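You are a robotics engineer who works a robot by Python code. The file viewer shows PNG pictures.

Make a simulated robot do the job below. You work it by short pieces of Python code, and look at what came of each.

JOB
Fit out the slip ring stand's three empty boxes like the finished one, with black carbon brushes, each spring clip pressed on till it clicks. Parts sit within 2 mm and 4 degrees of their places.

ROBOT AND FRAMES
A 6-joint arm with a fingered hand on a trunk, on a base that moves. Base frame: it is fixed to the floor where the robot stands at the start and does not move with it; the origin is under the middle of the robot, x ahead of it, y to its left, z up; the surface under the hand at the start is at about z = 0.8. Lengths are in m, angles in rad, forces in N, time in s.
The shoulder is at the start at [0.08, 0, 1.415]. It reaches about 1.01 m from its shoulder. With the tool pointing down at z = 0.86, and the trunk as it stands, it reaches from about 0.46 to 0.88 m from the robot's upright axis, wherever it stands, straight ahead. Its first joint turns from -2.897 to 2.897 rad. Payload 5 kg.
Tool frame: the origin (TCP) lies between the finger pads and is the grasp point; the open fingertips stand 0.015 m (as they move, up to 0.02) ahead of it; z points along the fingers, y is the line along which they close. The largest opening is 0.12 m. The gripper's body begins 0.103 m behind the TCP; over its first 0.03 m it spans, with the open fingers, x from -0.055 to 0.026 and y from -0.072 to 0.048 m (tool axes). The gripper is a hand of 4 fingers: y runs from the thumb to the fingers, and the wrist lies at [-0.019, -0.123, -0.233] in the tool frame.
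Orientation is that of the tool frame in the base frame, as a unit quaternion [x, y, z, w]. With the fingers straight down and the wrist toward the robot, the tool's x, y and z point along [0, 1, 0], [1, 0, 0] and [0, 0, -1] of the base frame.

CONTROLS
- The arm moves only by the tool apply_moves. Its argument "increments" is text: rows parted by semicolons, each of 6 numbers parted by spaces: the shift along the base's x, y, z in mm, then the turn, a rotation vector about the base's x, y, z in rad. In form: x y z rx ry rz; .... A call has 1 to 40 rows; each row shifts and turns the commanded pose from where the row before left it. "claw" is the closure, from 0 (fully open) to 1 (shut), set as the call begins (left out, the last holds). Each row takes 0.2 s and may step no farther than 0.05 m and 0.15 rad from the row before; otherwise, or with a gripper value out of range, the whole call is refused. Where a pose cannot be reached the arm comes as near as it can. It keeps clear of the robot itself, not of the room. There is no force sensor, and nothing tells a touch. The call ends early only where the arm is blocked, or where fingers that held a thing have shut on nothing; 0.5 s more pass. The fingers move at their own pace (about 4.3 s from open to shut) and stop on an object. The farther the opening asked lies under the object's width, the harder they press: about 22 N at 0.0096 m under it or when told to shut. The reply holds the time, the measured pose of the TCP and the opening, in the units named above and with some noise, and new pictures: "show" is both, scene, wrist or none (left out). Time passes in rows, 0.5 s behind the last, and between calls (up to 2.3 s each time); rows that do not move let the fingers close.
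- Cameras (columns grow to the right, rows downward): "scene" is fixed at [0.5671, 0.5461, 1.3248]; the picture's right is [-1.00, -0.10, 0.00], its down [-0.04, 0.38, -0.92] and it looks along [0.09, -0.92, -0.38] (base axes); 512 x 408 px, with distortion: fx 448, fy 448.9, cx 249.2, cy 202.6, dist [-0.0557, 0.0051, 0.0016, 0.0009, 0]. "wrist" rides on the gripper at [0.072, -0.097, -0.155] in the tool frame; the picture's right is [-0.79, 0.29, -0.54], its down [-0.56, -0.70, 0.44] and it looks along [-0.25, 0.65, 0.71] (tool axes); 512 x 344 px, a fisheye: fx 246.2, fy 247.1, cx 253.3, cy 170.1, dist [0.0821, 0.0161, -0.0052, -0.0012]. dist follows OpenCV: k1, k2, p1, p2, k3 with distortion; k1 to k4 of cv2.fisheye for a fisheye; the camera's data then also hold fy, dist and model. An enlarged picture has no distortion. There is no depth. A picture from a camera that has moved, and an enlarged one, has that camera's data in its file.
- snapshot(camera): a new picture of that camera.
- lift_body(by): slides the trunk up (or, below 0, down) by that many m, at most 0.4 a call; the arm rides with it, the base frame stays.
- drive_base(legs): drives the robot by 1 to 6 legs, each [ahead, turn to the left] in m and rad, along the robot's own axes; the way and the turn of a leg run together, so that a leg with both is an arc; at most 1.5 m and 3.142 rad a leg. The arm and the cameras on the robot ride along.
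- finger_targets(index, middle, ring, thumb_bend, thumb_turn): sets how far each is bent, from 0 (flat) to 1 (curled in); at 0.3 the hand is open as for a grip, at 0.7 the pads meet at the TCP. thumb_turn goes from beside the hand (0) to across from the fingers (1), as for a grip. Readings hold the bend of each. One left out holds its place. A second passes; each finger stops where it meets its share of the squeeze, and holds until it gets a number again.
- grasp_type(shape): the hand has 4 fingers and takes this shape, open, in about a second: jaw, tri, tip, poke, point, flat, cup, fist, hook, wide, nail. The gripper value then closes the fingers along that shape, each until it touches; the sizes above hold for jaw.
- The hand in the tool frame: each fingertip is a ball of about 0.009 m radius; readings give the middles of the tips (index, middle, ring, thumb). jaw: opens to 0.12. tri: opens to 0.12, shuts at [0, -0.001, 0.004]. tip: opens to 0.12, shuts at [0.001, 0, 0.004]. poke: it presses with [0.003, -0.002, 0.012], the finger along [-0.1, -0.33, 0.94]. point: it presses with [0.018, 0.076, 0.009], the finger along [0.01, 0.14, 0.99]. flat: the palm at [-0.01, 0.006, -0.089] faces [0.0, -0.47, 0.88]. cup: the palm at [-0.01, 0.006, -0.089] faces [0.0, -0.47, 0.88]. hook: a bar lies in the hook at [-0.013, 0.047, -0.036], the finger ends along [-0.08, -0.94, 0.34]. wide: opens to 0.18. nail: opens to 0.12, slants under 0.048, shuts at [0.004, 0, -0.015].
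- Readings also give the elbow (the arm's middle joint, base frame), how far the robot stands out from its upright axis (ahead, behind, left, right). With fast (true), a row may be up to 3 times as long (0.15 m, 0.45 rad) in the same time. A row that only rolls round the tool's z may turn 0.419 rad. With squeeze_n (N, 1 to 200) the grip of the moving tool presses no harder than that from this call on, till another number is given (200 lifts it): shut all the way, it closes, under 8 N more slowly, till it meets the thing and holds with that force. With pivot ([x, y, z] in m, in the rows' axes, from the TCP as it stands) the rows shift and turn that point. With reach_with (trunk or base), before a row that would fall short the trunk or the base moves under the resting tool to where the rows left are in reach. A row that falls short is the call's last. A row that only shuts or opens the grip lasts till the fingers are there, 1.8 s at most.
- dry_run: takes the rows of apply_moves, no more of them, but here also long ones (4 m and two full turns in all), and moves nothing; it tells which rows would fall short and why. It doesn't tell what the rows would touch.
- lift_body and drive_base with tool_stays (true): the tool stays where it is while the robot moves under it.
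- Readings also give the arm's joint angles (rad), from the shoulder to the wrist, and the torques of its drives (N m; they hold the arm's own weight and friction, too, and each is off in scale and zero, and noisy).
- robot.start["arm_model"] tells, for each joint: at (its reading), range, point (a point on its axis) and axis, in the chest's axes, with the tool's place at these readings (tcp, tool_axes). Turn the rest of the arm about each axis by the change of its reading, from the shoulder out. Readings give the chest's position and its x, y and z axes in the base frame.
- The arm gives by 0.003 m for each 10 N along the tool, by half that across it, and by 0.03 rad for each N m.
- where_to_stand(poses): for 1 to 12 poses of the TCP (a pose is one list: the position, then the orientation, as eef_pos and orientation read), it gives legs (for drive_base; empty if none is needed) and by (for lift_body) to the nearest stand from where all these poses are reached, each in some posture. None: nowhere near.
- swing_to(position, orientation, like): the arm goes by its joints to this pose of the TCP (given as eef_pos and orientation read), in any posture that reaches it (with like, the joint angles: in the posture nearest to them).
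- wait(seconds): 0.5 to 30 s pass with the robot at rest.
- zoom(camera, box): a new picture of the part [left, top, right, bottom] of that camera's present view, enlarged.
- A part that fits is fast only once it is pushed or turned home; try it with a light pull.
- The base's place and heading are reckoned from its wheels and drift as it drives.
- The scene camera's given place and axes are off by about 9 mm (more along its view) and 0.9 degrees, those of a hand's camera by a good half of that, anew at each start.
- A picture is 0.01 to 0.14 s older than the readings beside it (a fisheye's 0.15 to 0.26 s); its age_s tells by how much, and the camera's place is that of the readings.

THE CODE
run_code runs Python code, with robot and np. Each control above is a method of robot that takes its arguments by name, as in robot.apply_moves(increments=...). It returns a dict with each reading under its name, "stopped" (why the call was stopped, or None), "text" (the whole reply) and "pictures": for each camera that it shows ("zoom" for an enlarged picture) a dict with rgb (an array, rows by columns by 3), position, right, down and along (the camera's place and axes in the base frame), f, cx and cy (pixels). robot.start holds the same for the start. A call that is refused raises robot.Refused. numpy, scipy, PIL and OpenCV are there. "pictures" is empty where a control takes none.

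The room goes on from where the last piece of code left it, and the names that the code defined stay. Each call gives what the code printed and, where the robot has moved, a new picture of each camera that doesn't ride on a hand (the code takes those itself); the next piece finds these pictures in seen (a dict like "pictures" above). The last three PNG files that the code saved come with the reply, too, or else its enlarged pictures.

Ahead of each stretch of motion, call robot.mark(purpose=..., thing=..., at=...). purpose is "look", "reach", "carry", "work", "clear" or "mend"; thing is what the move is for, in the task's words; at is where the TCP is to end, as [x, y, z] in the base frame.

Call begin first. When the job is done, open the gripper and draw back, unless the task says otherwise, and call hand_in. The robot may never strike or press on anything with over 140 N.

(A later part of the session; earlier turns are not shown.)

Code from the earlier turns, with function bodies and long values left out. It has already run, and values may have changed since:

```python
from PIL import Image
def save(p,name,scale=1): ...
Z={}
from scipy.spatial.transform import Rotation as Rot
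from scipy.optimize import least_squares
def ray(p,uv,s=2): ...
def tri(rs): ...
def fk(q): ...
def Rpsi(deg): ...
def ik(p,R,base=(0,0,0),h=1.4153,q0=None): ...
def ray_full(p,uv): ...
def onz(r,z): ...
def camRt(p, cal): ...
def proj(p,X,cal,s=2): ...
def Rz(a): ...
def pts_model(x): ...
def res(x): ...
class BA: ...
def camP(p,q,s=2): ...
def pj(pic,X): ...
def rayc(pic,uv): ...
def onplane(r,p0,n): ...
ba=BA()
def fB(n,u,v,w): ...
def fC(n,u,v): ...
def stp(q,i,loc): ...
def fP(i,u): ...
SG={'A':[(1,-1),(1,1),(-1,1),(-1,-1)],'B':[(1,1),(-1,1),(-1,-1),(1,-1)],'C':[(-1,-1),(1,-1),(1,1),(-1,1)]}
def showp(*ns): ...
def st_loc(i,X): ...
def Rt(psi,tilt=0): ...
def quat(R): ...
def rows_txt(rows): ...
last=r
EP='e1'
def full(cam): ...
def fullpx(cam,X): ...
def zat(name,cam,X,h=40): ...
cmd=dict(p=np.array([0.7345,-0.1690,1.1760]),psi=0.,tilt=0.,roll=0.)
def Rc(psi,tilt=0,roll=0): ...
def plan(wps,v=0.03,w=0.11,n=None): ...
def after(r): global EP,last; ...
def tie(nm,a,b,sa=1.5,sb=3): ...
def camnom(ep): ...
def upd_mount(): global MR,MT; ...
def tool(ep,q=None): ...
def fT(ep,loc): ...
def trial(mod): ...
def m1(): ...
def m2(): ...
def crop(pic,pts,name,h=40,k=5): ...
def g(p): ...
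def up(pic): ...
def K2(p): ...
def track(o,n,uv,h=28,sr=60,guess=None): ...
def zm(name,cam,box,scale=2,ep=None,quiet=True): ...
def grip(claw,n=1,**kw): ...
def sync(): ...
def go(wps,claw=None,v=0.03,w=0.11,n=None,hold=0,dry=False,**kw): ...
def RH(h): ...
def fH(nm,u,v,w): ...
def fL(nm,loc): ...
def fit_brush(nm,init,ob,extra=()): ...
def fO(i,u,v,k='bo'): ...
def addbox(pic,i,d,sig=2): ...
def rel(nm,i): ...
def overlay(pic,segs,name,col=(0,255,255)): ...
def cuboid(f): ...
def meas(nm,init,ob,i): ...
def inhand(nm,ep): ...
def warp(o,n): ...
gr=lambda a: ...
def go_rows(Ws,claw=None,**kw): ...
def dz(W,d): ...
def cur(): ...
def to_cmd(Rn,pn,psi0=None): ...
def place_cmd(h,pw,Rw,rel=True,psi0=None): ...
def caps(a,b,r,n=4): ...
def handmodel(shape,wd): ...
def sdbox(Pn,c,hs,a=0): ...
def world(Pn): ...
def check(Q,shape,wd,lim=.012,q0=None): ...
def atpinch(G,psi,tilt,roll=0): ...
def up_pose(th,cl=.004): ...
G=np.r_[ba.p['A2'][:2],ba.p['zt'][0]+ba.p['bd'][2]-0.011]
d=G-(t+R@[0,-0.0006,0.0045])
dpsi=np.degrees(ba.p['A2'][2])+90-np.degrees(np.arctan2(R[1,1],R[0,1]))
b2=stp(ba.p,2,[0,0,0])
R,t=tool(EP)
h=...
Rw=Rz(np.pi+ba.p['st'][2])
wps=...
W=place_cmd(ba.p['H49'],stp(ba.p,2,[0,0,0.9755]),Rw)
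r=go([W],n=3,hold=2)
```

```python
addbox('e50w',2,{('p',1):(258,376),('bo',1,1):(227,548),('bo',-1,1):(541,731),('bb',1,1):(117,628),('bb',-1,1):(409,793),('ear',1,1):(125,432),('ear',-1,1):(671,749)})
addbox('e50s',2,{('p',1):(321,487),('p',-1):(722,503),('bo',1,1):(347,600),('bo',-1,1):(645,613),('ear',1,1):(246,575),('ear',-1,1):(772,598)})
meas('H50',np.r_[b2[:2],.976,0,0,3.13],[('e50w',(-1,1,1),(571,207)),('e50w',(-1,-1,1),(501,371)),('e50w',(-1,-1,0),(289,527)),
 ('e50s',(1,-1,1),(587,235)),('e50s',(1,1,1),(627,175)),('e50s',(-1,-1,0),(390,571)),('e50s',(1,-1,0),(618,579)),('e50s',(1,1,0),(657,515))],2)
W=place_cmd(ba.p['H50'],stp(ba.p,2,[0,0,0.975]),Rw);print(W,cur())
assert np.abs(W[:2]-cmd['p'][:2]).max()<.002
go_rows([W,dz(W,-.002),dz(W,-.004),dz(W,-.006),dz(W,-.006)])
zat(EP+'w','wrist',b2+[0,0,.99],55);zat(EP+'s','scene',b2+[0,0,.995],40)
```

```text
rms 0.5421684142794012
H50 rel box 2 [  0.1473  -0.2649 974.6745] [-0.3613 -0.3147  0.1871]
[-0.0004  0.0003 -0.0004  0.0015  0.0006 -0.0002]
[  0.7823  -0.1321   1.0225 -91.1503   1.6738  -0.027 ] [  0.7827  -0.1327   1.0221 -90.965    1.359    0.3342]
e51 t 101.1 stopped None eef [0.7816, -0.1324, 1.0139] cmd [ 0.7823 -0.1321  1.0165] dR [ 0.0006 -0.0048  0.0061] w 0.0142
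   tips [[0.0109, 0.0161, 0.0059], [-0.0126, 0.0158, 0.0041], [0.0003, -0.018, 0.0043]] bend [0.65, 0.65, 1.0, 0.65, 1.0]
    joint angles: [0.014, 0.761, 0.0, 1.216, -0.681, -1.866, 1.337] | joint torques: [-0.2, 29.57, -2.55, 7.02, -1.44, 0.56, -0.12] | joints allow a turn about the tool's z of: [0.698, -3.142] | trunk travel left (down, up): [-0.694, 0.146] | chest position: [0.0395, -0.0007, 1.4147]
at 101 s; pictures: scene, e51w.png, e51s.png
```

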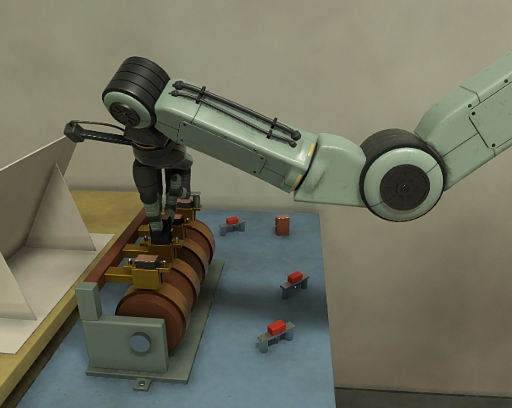

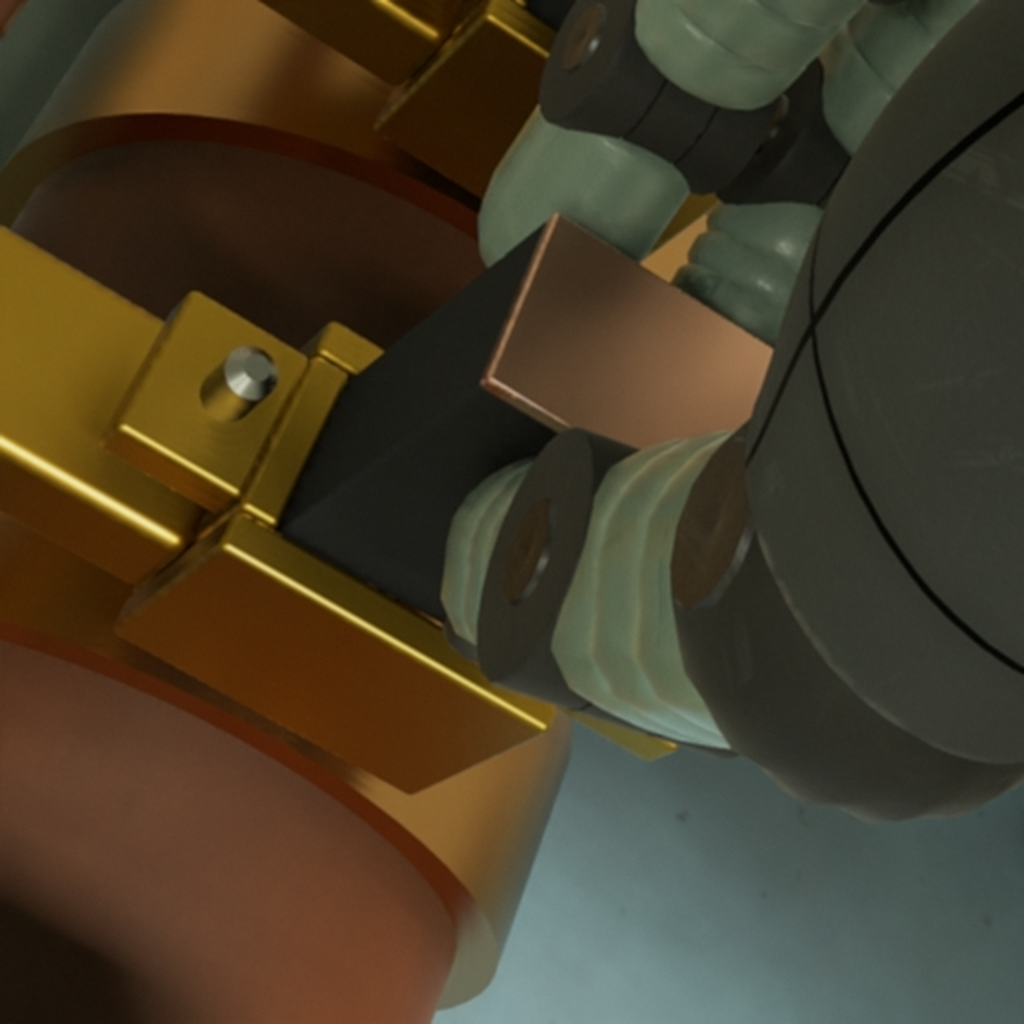

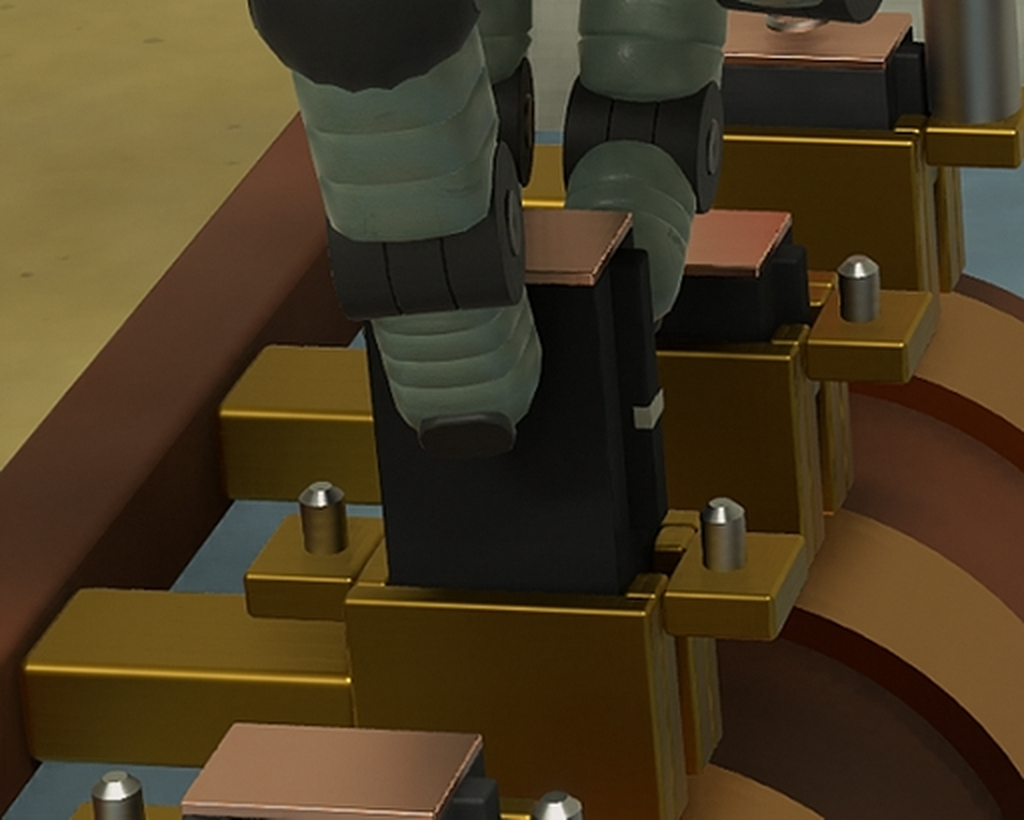

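```python
W=cur()
go_rows([dz(W,-d) for d in (.004,.009,.015,.021,.025)])
robot.mark(purpose='clear',thing='black carbon brush',at=[0.78,-0.132,1.02])
grip(0.75,n=1)
cp=np.r_[ba.p['c'][:2],0.837];psi=np.degrees(ba.p['c'][2])-90
robot.mark(purpose='reach',thing='spring clip',at=[float(v) for v in cp])
wps=[[0.778,-0.133,1.018,-91,1,0],[0.70,-0.19,1.022,-82,0,0],[0.682,-0.37,0.975,-67,0,0],[cp[0]-.004,cp[1]+.01,0.90,psi-1,0,0],[cp[0],cp[1],0.874,psi,0,0]]
check(plan(wps,v=.028)[1][::2],'tri',.03);check([np.r_[cp,psi]],'tri',.03)
r=go(wps,v=0.028,hold=2)
if r: zat(EP+'w','wrist',cp,62);zat(EP+'s','scene',stp(ba.p,2,[0,-.03,.985]),58);zat(EP+'s2','scene',cp+[0,0,.01],32);print(pj(EP+'w',[fC('c',u,v)(ba.p) for u,v in SG['A']]))
```

```text
e52 t 102.4 stopped None eef [0.7829, -0.1325, 0.9886] cmd [ 0.7823 -0.1321  0.9915] dR [ 0.0006 -0.0028  0.0061] w 0.0142
   tips [[0.0109, 0.0161, 0.0059], [-0.0126, 0.0158, 0.0041], [0.0003, -0.018, 0.0043]] bend [0.65, 0.65, 1.0, 0.65, 1.0]
    joint angles: [0.014, 0.742, 0.0, 1.178, -0.67, -1.822, 1.374] | joint torques: [-0.53, 29.54, -2.15, 7.13, -1.48, 0.59, -0.09] | joints allow a turn about the tool's z of: [0.698, -3.142] | trunk travel left (down, up): [-0.694, 0.146] | chest position: [0.0396, -0.0007, 1.4147]
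e53 t 103.9 stopped None eef [0.7831, -0.1325, 0.9886] cmd [ 0.7823 -0.1321  0.9915] dR [ 0.0006 -0.0048  0.0061] w 0.0276
   tips [[0.0126, 0.0241, 0.0049], [-0.0114, 0.0237, 0.0051], [0.0007, -0.0244, 0.0045]] bend [0.59, 0.6, 0.95, 0.61, 1.0]
    joint angles: [0.014, 0.742, 0.0, 1.178, -0.67, -1.82, 1.374] | joint torques: [-0.27, 28.7, -1.87, 6.76, -1.38, 0.4, -0.19] | joints allow a turn about the tool's z of: [0.698, -3.142] | trunk travel left (down, up): [-0.694, 0.146] | chest position: [0.0394, -0.0007, 1.4147]
[  0.782  -0.132   0.991 -91.15    1.674  -0.027] [ 0.01  0.75  1.17 -0.67 -1.83  1.38]  itip-box2:0 ttip-box2:2 mtip-box2:0
[  0.778  -0.133   1.018 -90.991   0.986   0.   ] [ 0.02  0.76  1.23 -0.69 -1.89  1.32]  
[  0.73   -0.159   1.021 -86.491   0.221   0.   ] [ 0.07  0.63  1.49 -0.69 -1.93  1.13]  
[  0.697  -0.201   1.021 -80.671   0.      0.   ] [ 0.15  0.55  1.65 -0.65 -1.89  0.95]  
[  0.689  -0.252   1.012 -75.807   0.      0.   ] [ 0.26  0.52  1.66 -0.57 -1.79  0.82]  
[  0.684  -0.31    0.996 -71.221   0.      0.   ] [ 0.38  0.52  1.62 -0.48 -1.67  0.7 ]  
[  0.682  -0.365   0.977 -67.312   0.      0.   ] [ 0.48  0.54  1.52 -0.39 -1.54  0.6 ]  
[  0.686  -0.42    0.957 -64.182   0.      0.   ] [ 0.57  0.59  1.37 -0.32 -1.4   0.51]  
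[  0.695  -0.473   0.932 -61.505   0.      0.   ] [ 0.64  0.67  1.14 -0.27 -1.23  0.44]  
[  0.705  -0.511   0.9   -59.172   0.      0.   ] [ 0.69  0.77  0.86 -0.24 -1.03  0.4 ]  
[  0.709  -0.521   0.874 -58.187   0.      0.   ] [ 0.7   0.82  0.68 -0.24 -0.9   0.41]  
[  0.709  -0.521   0.837 -58.187   0.      0.   ] [ 0.7   0.89  0.43 -0.29 -0.72  0.47]  itip-c:7 ttip-c:8 mtip-c:8
e54 t 108.4 stopped None eef [0.7067, -0.5226, 0.8712] cmd [ 0.7087 -0.5207  0.874 ] dR [ 0.0033  0.003  -0.0022] w 0.0276
   tips [[0.0126, 0.0241, 0.0049], [-0.0114, 0.0237, 0.0051], [0.0007, -0.0244, 0.0045]] bend [0.59, 0.6, 0.95, 0.61, 1.0]
    joint angles: [0.7, 0.831, 0.0, 0.663, -0.246, -0.892, 0.412] | joint torques: [-0.37, 31.82, -1.83, 7.59, -0.55, 1.23, -0.11] | joints allow a turn about the tool's z of: [0.349, -0.698] | trunk travel left (down, up): [-0.694, 0.146] | chest position: [0.0395, -0.001, 1.4147]
[[292.8516 303.0437]
 [237.5955 403.0273]
 [706.3372 679.8408]
 [739.1015 576.1636]]
at 108 s; pictures: scene, e54w.png, e54s.png, e54s2.png
```

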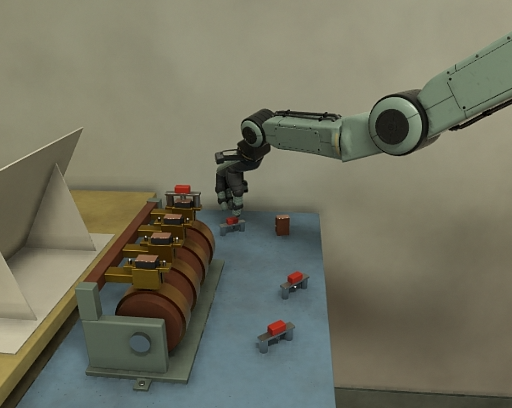

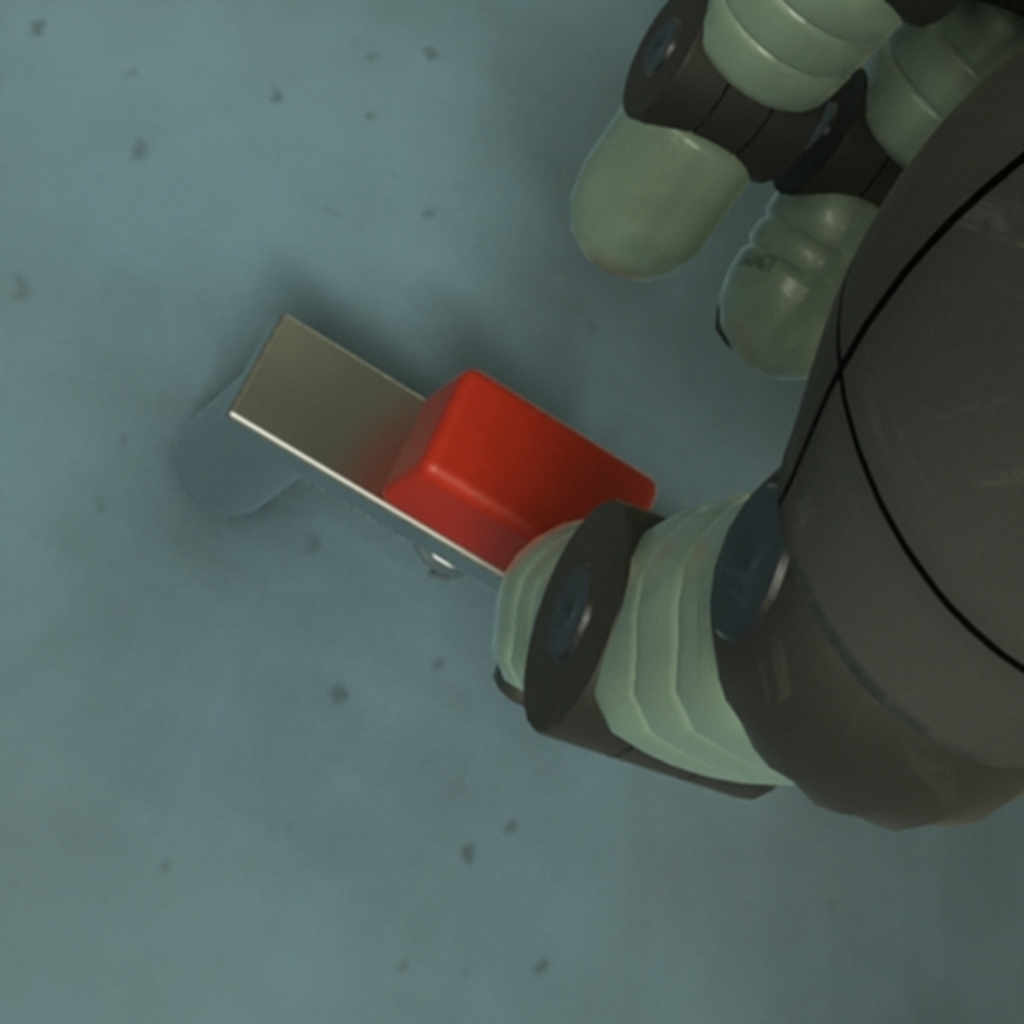

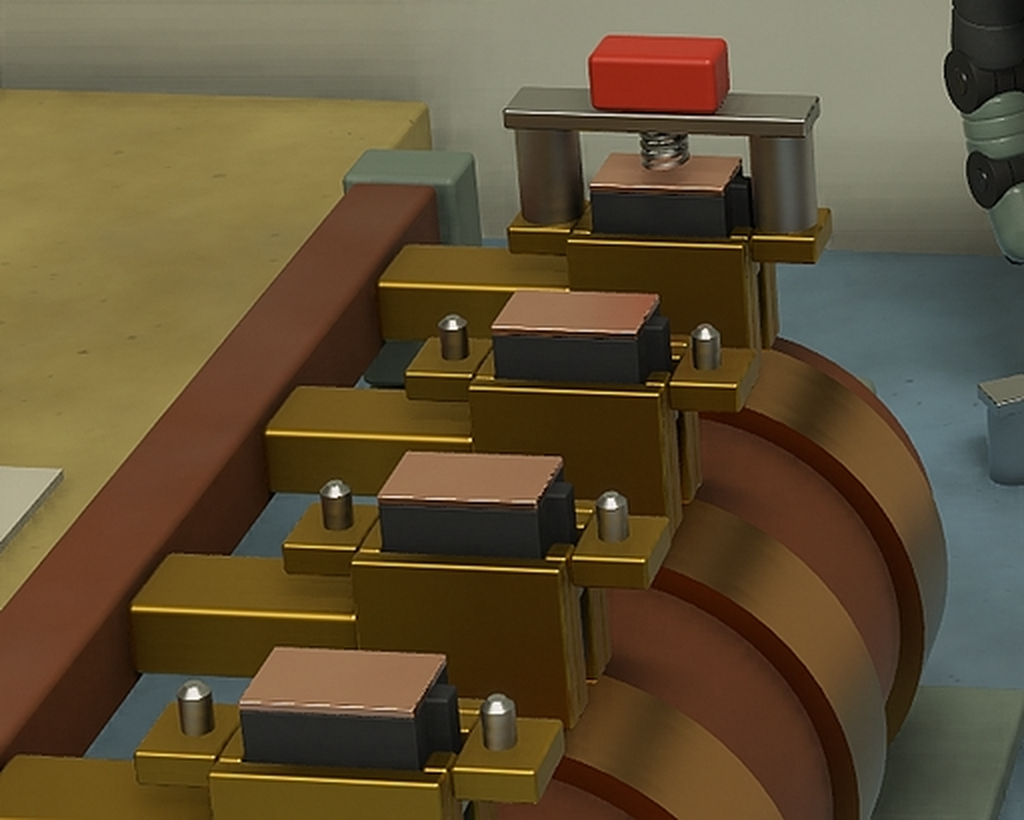

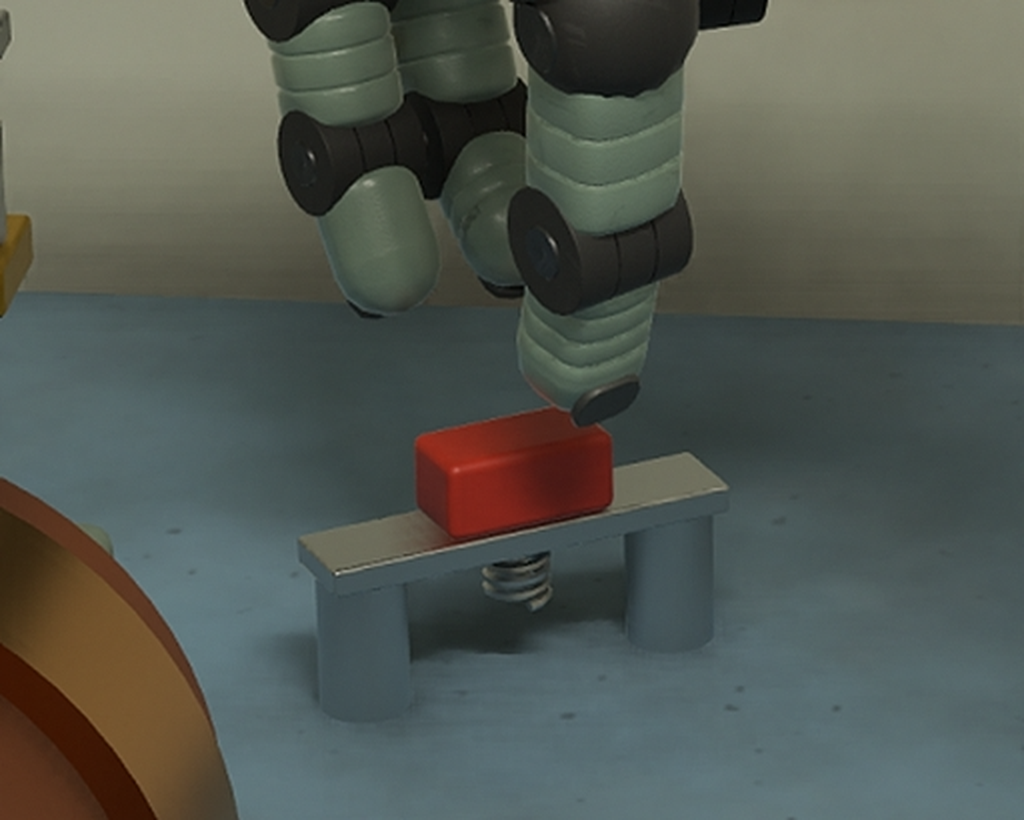

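```python
ba.par('kn',[.0147,.007,.041])
def fK(n,u,v): return lambda q: np.r_[q[n][:2],q['zt'][0]]+Rz(q[n][2])@(q['kn']*[u,v,1])
for s_,uv in [((1,-1),(285,313)),((1,1),(230,413))]: ba.add('e54w',uv,fC('c',*s_),1.5,'c')
for s_,uv in [((1,-1),(473,368)),((1,1),(428,466)),((-1,-1),(656,485))]: ba.add('e54w',uv,fK('c',*s_),3,'c')
for s_,uv in zip(SG['A'],[(299,539),(336,574),(729,488),(690,452)]): ba.add('e54s2',uv,fC('c',*s_),1.5,'c')
for s_,uv in [((1,-1),(416,437)),((1,1),(452,469)),((-1,1),(611,434))]: ba.add('e54s2',uv,fK('c',*s_),3,'c')
for s_,uv in zip(SG['A'],[(402,257),(477,317),(667,231),(590,170)]): ba.add('cA',uv,fK('a',*s_),3,'a')
ft=last['fingertips']
for i,uv in [(0,(642,207)),(1,(791,307))]: ba.add('e54w',uv,fT('e54',ft[i]),7,'tip')
ba.solve(show=2.5);showp('w','e54','c','kn','cd','zt','st','pin','bo');R,t=tool(EP,ba.p);print(t)
G=np.r_[ba.p['c'][:2],ba.p['zt'][0]+0.032]
d=G-(t+R@[0.0002,-0.0006,0.0045]);dpsi=np.degrees(ba.p['c'][2])-90-np.degrees(np.arctan2(R[1,1],R[0,1]));print(d,dpsi)
assert np.abs(d[:2]).max()<.003
r=go([np.r_[cmd['p']+d+[0,0,.018],cmd['psi']+dpsi,0],np.r_[cmd['p']+d,cmd['psi']+dpsi,0]],v=0.012)
assert r
grip(1.0,n=3,squeeze_n=14)
R,t=tool(EP);zat(EP+'w','wrist',t+[0,0,-.008],62);zat(EP+'s','scene',t,32)
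```

```text
rms 0.6425228423642807
  out w1 [183. 449.] p1n [ 0.2186 -3.9192]
  out w1 [773. 606.] p3f [ 3.3196 -2.6373]
  out e7b1 [402. 128.] pin [5.023 1.719]
  out e49w [327. 505.] H49 [-3.9328  0.2856]
w [ 0.0061  0.0031 -0.018  -0.0009  0.0057  0.0077] [0.0003 0.0003 0.0006 0.0012 0.0012 0.0011]
e54 [ 0.0001 -0.0004  0.0002 -0.0015 -0.0003  0.0003] [0.0003 0.0004 0.0004 0.0015 0.0013 0.0014]
c [ 0.7082 -0.52    0.5527] [0.0003 0.0005 0.0042]
kn [0.0142 0.0071 0.042 ] [0.0001 0.0002 0.0002]
cd [0.0712 0.0153 0.0283] [0.0001 0.0001 0.0002]
zt [0.8006] [0.0003]
st [ 0.7838 -0.0528 -0.0216] [0.0003 0.0003 0.0012]
pin [0.0561 0.0801 0.9819] [0.0001 0.0001 0.0003]
bo [0.0206 0.0146 0.9725] [0.0001 0.0001 0.0003]
[ 0.7073 -0.5211  0.871 ]
[ 0.001   0.0005 -0.0339] 0.0673276109385057
e55 t 109.9 stopped None eef [0.7077, -0.5201, 0.8369] cmd [ 0.7097 -0.5203  0.8401] dR [0.     0.     0.0048] w 0.0276
   tips [[0.0126, 0.0241, 0.0049], [-0.0114, 0.0237, 0.0051], [0.0007, -0.0244, 0.0045]] bend [0.59, 0.6, 0.95, 0.61, 1.0]
    joint angles: [0.7, 0.897, 0.0, 0.429, -0.281, -0.724, 0.463] | joint torques: [-0.63, 32.19, -1.86, 6.35, -0.44, 1.3, -0.07] | joints allow a turn about the tool's z of: [0.175, -0.349] | trunk travel left (down, up): [-0.694, 0.146] | chest position: [0.0395, -0.001, 1.4147]
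e56 t 111.9 stopped None eef [0.7071, -0.5199, 0.8357] cmd [ 0.7097 -0.5203  0.8401] dR [0.     0.     0.0048] w 0.0125
   tips [[0.0107, 0.0138, 0.0046], [-0.0109, 0.0144, 0.0039], [-0.0002, -0.0161, 0.0031]] bend [0.67, 0.67, 1.0, 0.65, 1.0]
    joint angles: [0.7, 0.895, 0.0, 0.428, -0.281, -0.723, 0.463] | joint torques: [-0.48, 32.5, -1.94, 6.2, -0.46, 1.25, -0.06] | joints allow a turn about the tool's z of: [0.175, -0.349] | trunk travel left (down, up): [-0.694, 0.146] | chest position: [0.0394, -0.001, 1.4147]
at 112 s; pictures: scene, e56w.png, e56s.png
```

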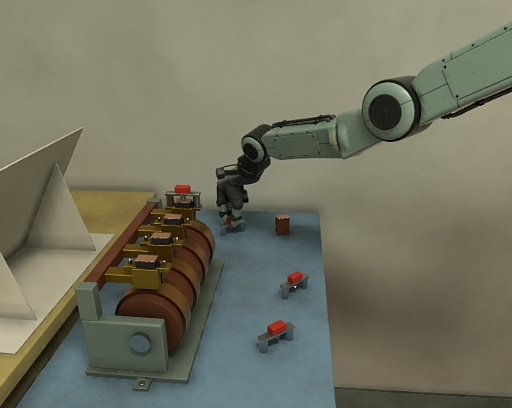

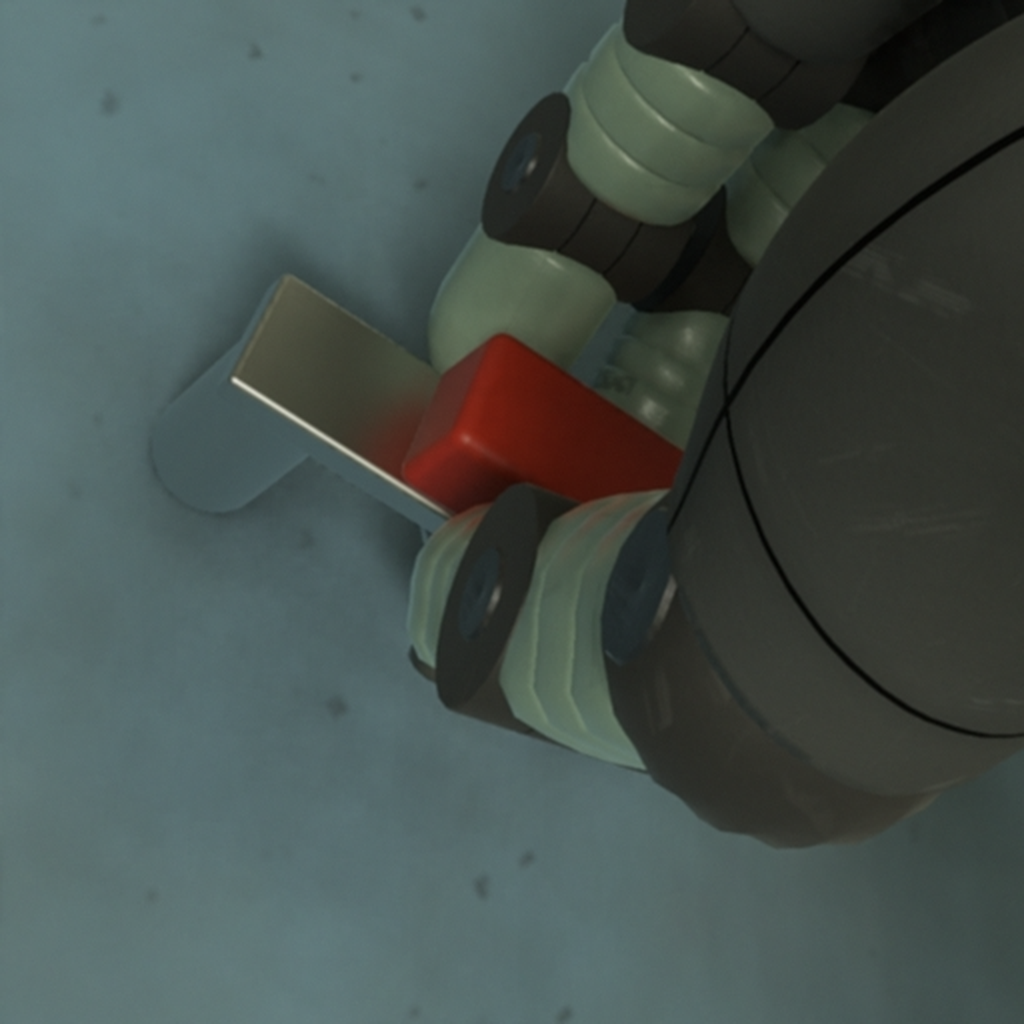

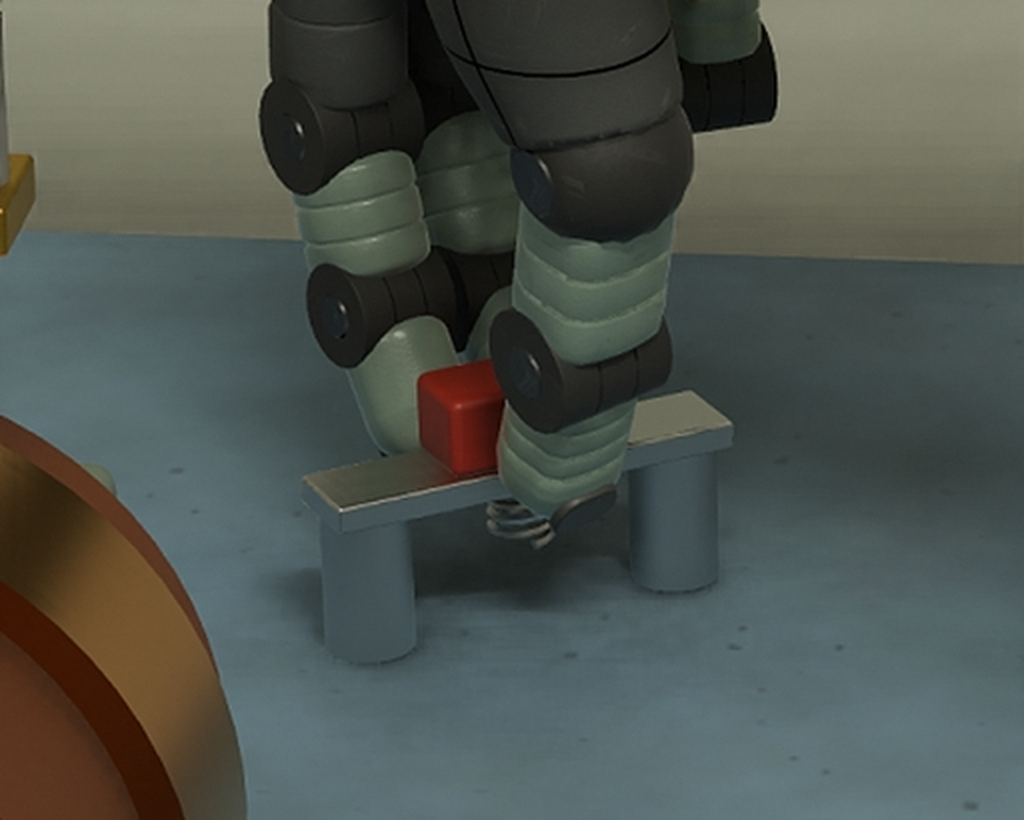

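```python
LEG=dict(r=.0074,s=.028)
def fit_clip(nm,init,pts,rims=(),sides=(),ep=None,freer=False):
    ep=ep or EP;q=ba.p
    bo=[o for o in ba.o if Z[o[0]]['ep']==ep and o[4]=='box']
    def loc(k): return q['cd']*[k[1]/2,k[2]/2,1] if k[0]=='p' else q['kn']*[k[1],k[2],1]
    def f(x):
        q[ep]=x[6:12];h=x[:6];R=RH(h);r_=x[12] if freer else LEG['r'];r=[]
        for pic,k,uv in pts: r+=list((pj(pic,h[:3]+R@loc(k))[0]-uv)/(1.7 if k[0]=='p' else 3.5))
        for pic,u,uv in rims:
            th=np.linspace(0,2*np.pi,361);c=pj(pic,h[:3]+np.c_[u*LEG['s']+r_*np.cos(th),r_*np.sin(th),0*th]@R.T)
            j=np.argmin(np.linalg.norm(c[:-1]-uv,axis=1));tn=c[j+1]-c[j-1 if j else -2];tn/=np.linalg.norm(tn);e=uv-c[j];r.append((tn[0]*e[1]-tn[1]*e[0])/1.5)
        for pic,u,uv in sides:
            o,d=rayc(pic,uv);n=np.cross(d,R[:,2]);n/=np.linalg.norm(n);r.append((abs(n@(h[:3]+R@[u*LEG['s'],0,0]-o))-r_)/.0002)
        for pic,uv,fn,sig,tag in bo: r+=list((pj(pic,fn(q))[0]-uv)/sig)
        return np.r_[r,x[6:12]/ba.pr[ep][1],(x[12]-LEG['r'])/.001]
    s=least_squares(f,np.r_[init,q[ep],LEG['r']],x_scale=.01,loss='soft_l1',f_scale=2);f(s.x);sd=np.sqrt(np.diag(np.linalg.inv(s.jac.T@s.jac)))
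    h=s.x[:6];CL[nm]=h;print(nm,h[:3],np.degrees(h[3:]),'sd',sd[:3]*1000,np.degrees(sd[3:6]),'r',s.x[12],'rms',np.sqrt(np.mean(s.fun**2)),'max',np.abs(s.fun).max(),np.abs(s.fun).argmax());return h
CL={}
h=fit_clip('K56',[.708,-.52,.8006,0,0,.55],[('e56w',('p',1,-1),(287,273)),('e56w',('p',1,1),(232,379)),('e56w',('k',1,-1),(502,332)),('e56w',('k',1,1),(461,438)),
 ('e56s',('p',1,-1),(302,477)),('e56s',('p',1,1),(341,510)),('e56s',('p',-1,1),(733,425)),('e56s',('p',-1,-1),(692,390)),('e56s',('k',1,-1),(418,375)),('e56s',('k',1,1),(457,406))],
 rims=[('e56w',1,(152,450)),('e56w',1,(172,495)),('e56w',1,(218,513)),('e56s',1,(370,662)),('e56s',-1,(676,591))],
 sides=[('e56w',1,(280,479)),('e56w',1,(205,374)),('e56s',1,(322,600)),('e56s',1,(415,600)),('e56s',-1,(630,530)),('e56s',-1,(718,530))],freer=True)
b3=stp(ba.p,3,[0,0,0]);Rwc=Rz(ba.p['st'][2])
W=place_cmd(h,stp(ba.p,3,[0,0,0.991]),Rwc,rel=False,psi0=-90);print(W)
robot.mark(purpose='carry',thing='spring clip',at=[float(b3[0]),float(b3[1]),1.012])
W0=cur()
wps=[dz(W0,.008),dz(W0,.03)+[-.002,.003,0,0,0,0],[0.69,-0.40,0.975,-72,0,0],[0.70,-0.25,1.036,-88,0,0],np.r_[W[:3]+[-.014,-.002,.008],W[3:]],W]
rows,Q=plan(wps,v=.022)
Ws=[dz(W0,.002),dz(W0,.005)]+list(Q[1:])+[W,W];print(Q[:3])
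check(Q[::3],'tri',.016)
print(robot.dry_run(increments=rows_txt(rows))['text'][:60])
Ws[2]=dz(W0,.011)
go_rows(Ws)
zat(EP+'w','wrist',b3+[.008,0,.998],62);zat(EP+'s','scene',b3+[0,0,1.0],36)
```

```text
K56 [ 0.7077 -0.5193  0.8008] [ 1.8653 -0.1479 31.846 ] sd [0.1429 0.7587 0.4005] [0.4046 0.2071 0.3042] r 0.007516743745216627 rms 0.5518187141653471 max 1.8256930572288987 15
[  0.7806  -0.2144   1.0259 -91.0302  -0.3122  -1.6791]
[[  0.7097  -0.5203   0.8401 -58.1193   0.       0.    ]
 [  0.7097  -0.5203   0.8471 -58.1193   0.       0.    ]
 [  0.7088  -0.519    0.8615 -58.1193   0.       0.    ]]
[  0.71   -0.52    0.84  -58.119   0.      0.   ] [ 0.7   0.89  0.45 -0.28 -0.74  0.46]  itip-c:1 ttip-c:0 mtip-c:2
[  0.706  -0.514   0.88  -58.263   0.      0.   ] [ 0.69  0.79  0.77 -0.24 -0.95  0.4 ]  
[  0.698  -0.475   0.927 -62.765   0.      0.   ] [ 0.64  0.68  1.11 -0.29 -1.21  0.48]  
[  0.691  -0.418   0.965 -69.938   0.      0.   ] [ 0.55  0.61  1.35 -0.39 -1.44  0.62]  
[  0.691  -0.36    0.997 -76.447   0.      0.   ] [ 0.44  0.6   1.48 -0.49 -1.63  0.75]  
[  0.694  -0.295   1.025 -83.42    0.      0.   ] [ 0.31  0.61  1.55 -0.6  -1.81  0.89]  
[  0.702  -0.246   1.036 -88.374  -0.007  -0.038] [ 0.22  0.63  1.55 -0.67 -1.91  1.01]  
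[  0.762  -0.217   1.034 -91.01   -0.309  -1.659] [ 0.14  0.76  1.27 -0.7  -1.86  1.18]  
every row is in reach
fingertips at the last pose, as now be
e57 t 117.4 stopped None eef [0.7788, -0.2131, 1.0226] cmd [ 0.7806 -0.2144  1.0259] dR [0.0073 0.0003 0.004 ] w 0.0125
   tips [[0.0107, 0.0138, 0.0046], [-0.0109, 0.0144, 0.0039], [-0.0002, -0.0161, 0.0031]] bend [0.67, 0.67, 1.0, 0.65, 1.0]
    joint angles: [0.131, 0.798, 0.0, 1.162, -0.689, -1.808, 1.23] | joint torques: [-0.58, 30.93, -1.77, 7.19, -1.53, 0.7, -0.23] | joints allow a turn about the tool's z of: [0.698, -2.793] | trunk travel left (down, up): [-0.694, 0.146] | chest position: [0.0397, -0.0007, 1.4147]
at 117 s; pictures: scene, e57w.png, e57s.png
```

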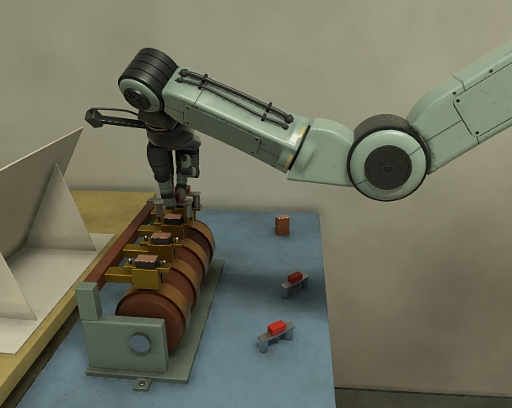

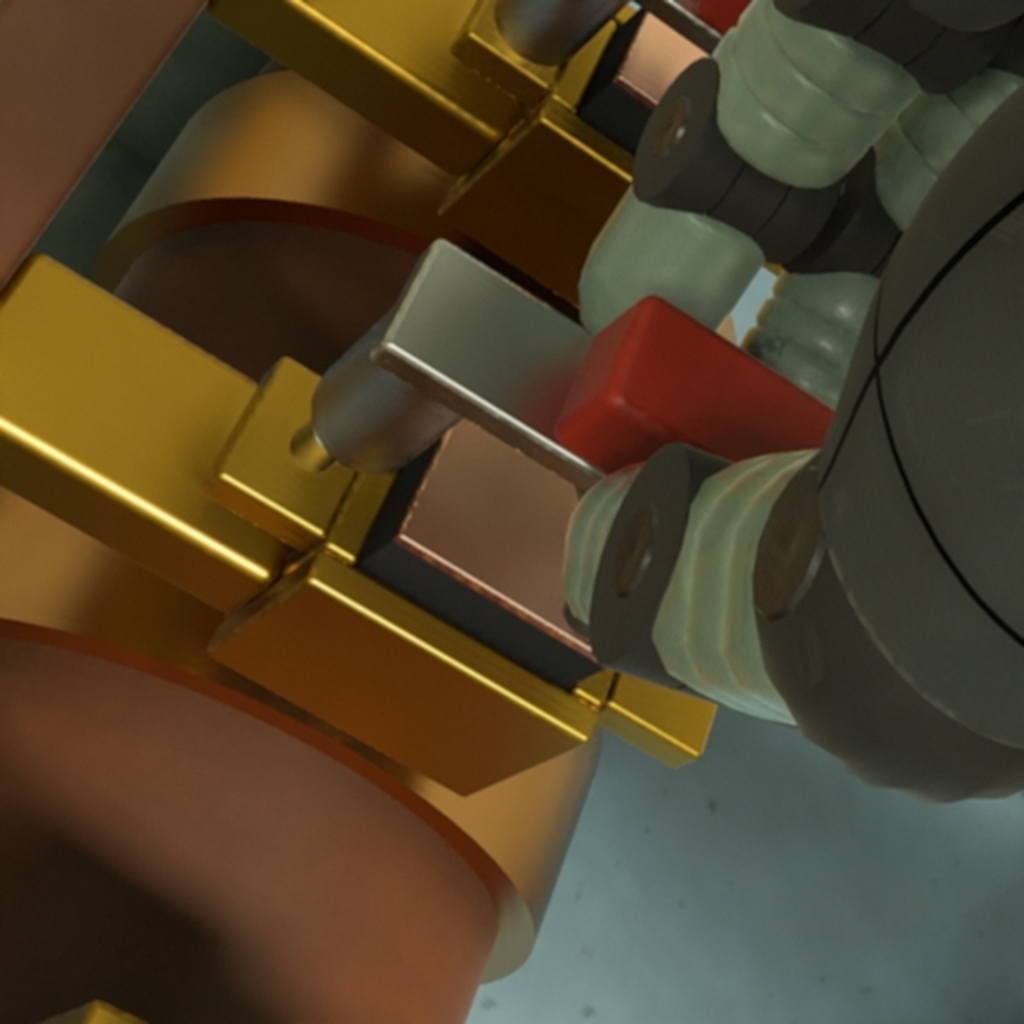

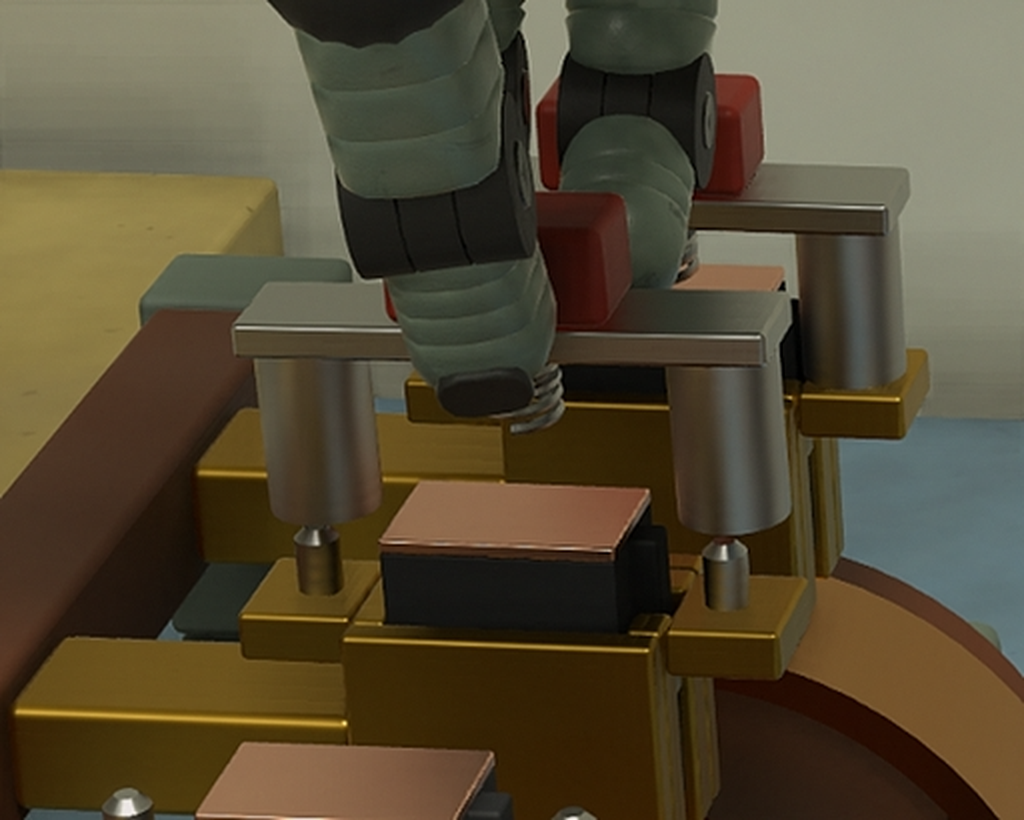

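```python
LEG['r']=.0076
addbox('e57w',3,{('bo',1,1):(310,580),('bo',-1,1):(586,739),('bb',1,1):(206,655),('bb',-1,1):(464,797),('ear',1,1):(219,475),('ear',-1,1):(698,756)})
def relc(nm,i):
    h=CL[nm];a=np.degrees(h[3:]);a[2]-=np.degrees(ba.p['st'][2]);print(nm,'rel box',i,st_loc(i,h[:3])*1000,a,'legs',[(st_loc(i,h[:3]+RH(h)@[u*.028,0,0])*1000).round(2) for u in(1,-1)])
h=fit_clip('K57',np.r_[b3[:2],.988,0,0,-.02],[('e57w',('p',1,-1),(438,237)),('e57w',('p',1,1),(384,344)),('e57w',('k',1,-1),(653,294)),('e57w',('k',1,1),(613,400)),
 ('e57s',('p',1,-1),(265,282)),('e57s',('p',1,1),(233,324)),('e57s',('p',-1,1),(763,336)),('e57s',('p',-1,-1),(790,293)),('e57s',('k',-1,-1),(624,195)),('e57s',('k',-1,1),(600,231))],
 rims=[('e57w',1,(312,412)),('e57w',1,(333,456)),('e57w',1,(378,473)),('e57s',1,(325,526)),('e57s',-1,(735,536))],
 sides=[('e57w',1,(440,437)),('e57w',1,(355,343)),('e57s',1,(263,440)),('e57s',1,(378,440)),('e57s',-1,(671,450)),('e57s',-1,(785,450))])
relc('K57',3)
h4=fit_clip('K4',np.r_[stp(ba.p,4,[0,0,.973]),0,0,-.02],[('e17s',('p',1,-1),(426,117)),('e17s',('p',1,1),(396,155)),('e17s',('p',-1,1),(884,169)),('e17s',('p',-1,-1),(907,131)),('e17s',('k',-1,-1),(757,40)),('e17s',('k',-1,1),(735,74)),('e17s',('k',1,1),(533,69)),('e17s',('k',1,-1),(560,34))],
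 rims=[('e17s',1,(474,339)),('e17s',-1,(853,352)),('e57w',1,(497,18)),('e57w',1,(514,51)),('e57w',1,(549,65))],sides=[('e17s',1,(420,255)),('e17s',1,(523,255)),('e17s',-1,(900,265))]);relc('K4',4)
```

```text
K57 [ 0.7791 -0.2143  0.9858] [ 0.2667  0.5822 -1.3181] sd [0.1203 0.2737 0.1688] [0.3813 0.1932 0.3597] r 0.0076 rms 1.052707556701609 max 3.264992729208963 23
K57 rel box 3 [ -1.2751  -1.4111 985.7883] [ 0.2667  0.5822 -0.0792] legs [array([ 26.72,  -1.45, 985.5 ]), array([-29.27,  -1.37, 986.07])]
K4 [ 0.7791 -0.2937  0.9733] [ 0.3342 -0.1197 -0.8709] sd [0.1796 0.4999 0.2749] [0.7534 0.2346 0.4846] r 0.0076 rms 0.7038383494687839 max 1.493604191898755 18
K4 rel box 4 [  0.4397  -0.7199 973.2702] [ 0.3342 -0.1197  0.368 ] legs [array([ 28.44,  -0.54, 973.33]), array([-27.56,  -0.9 , 973.21])]
at 117 s; pictures: none, as the robot has not moved
```

```python
def clipsegs(h):
    R=RH(h);cd=ba.p['cd'];S=cuboid(lambda u,v,w:h[:3]+R@[u*cd[0]/2,v*cd[1]/2,cd[2]-.0043*(1-w)])
    th=np.linspace(0,2*np.pi,37)
    for u in (1,-1):
        c=h[:3]+np.c_[u*LEG['s']+LEG['r']*np.cos(th),LEG['r']*np.sin(th),0*th]@R.T;S+=list(zip(c[:-1],c[1:]))
    return S
def pinsegs(i):
    S=[];th=np.linspace(0,2*np.pi,25)
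    for u in (1,-1):
        c=np.array([stp(ba.p,i,[u*.028+.003*np.cos(a),.003*np.sin(a),.973]) for a in th]);S+=list(zip(c[:-1],c[1:]))
    return S
for k in 'ws': overlay('e57'+k,clipsegs(CL['K57'])+clipsegs(CL['K4'])+pinsegs(3),f'o{k}.png')
def inhandc(nm,ep):
    R,t=tool(ep,ba.p);h=CL[nm];print(nm,R.T@(h[:3]+RH(h)@[0,0,.032]-t)*1000,Rot.from_matrix(R.T@RH(h)@np.diag([1,-1,-1])).as_euler('xyz',degrees=True),t)
inhandc('K56','e56');inhandc('K57','e57')
Image.fromarray(np.clip(np.dstack([gr(warp('e56w',EP+'w')),gr(up(EP+'w')),gr(up(EP+'w'))])*1.5,0,255).astype('uint8')).save('cmp.png')
```

```text
K56 [-0.2024 -1.5425  2.8758] [1.6803 0.3061 0.2087] [ 0.7092 -0.5214  0.8356]
K57 [ 0.0126 -0.7071  5.1806] [ 1.4971 -0.2013  0.3729] [ 0.7794 -0.215   1.023 ]
at 117 s; pictures: ow.png, os.png, cmp.png
```

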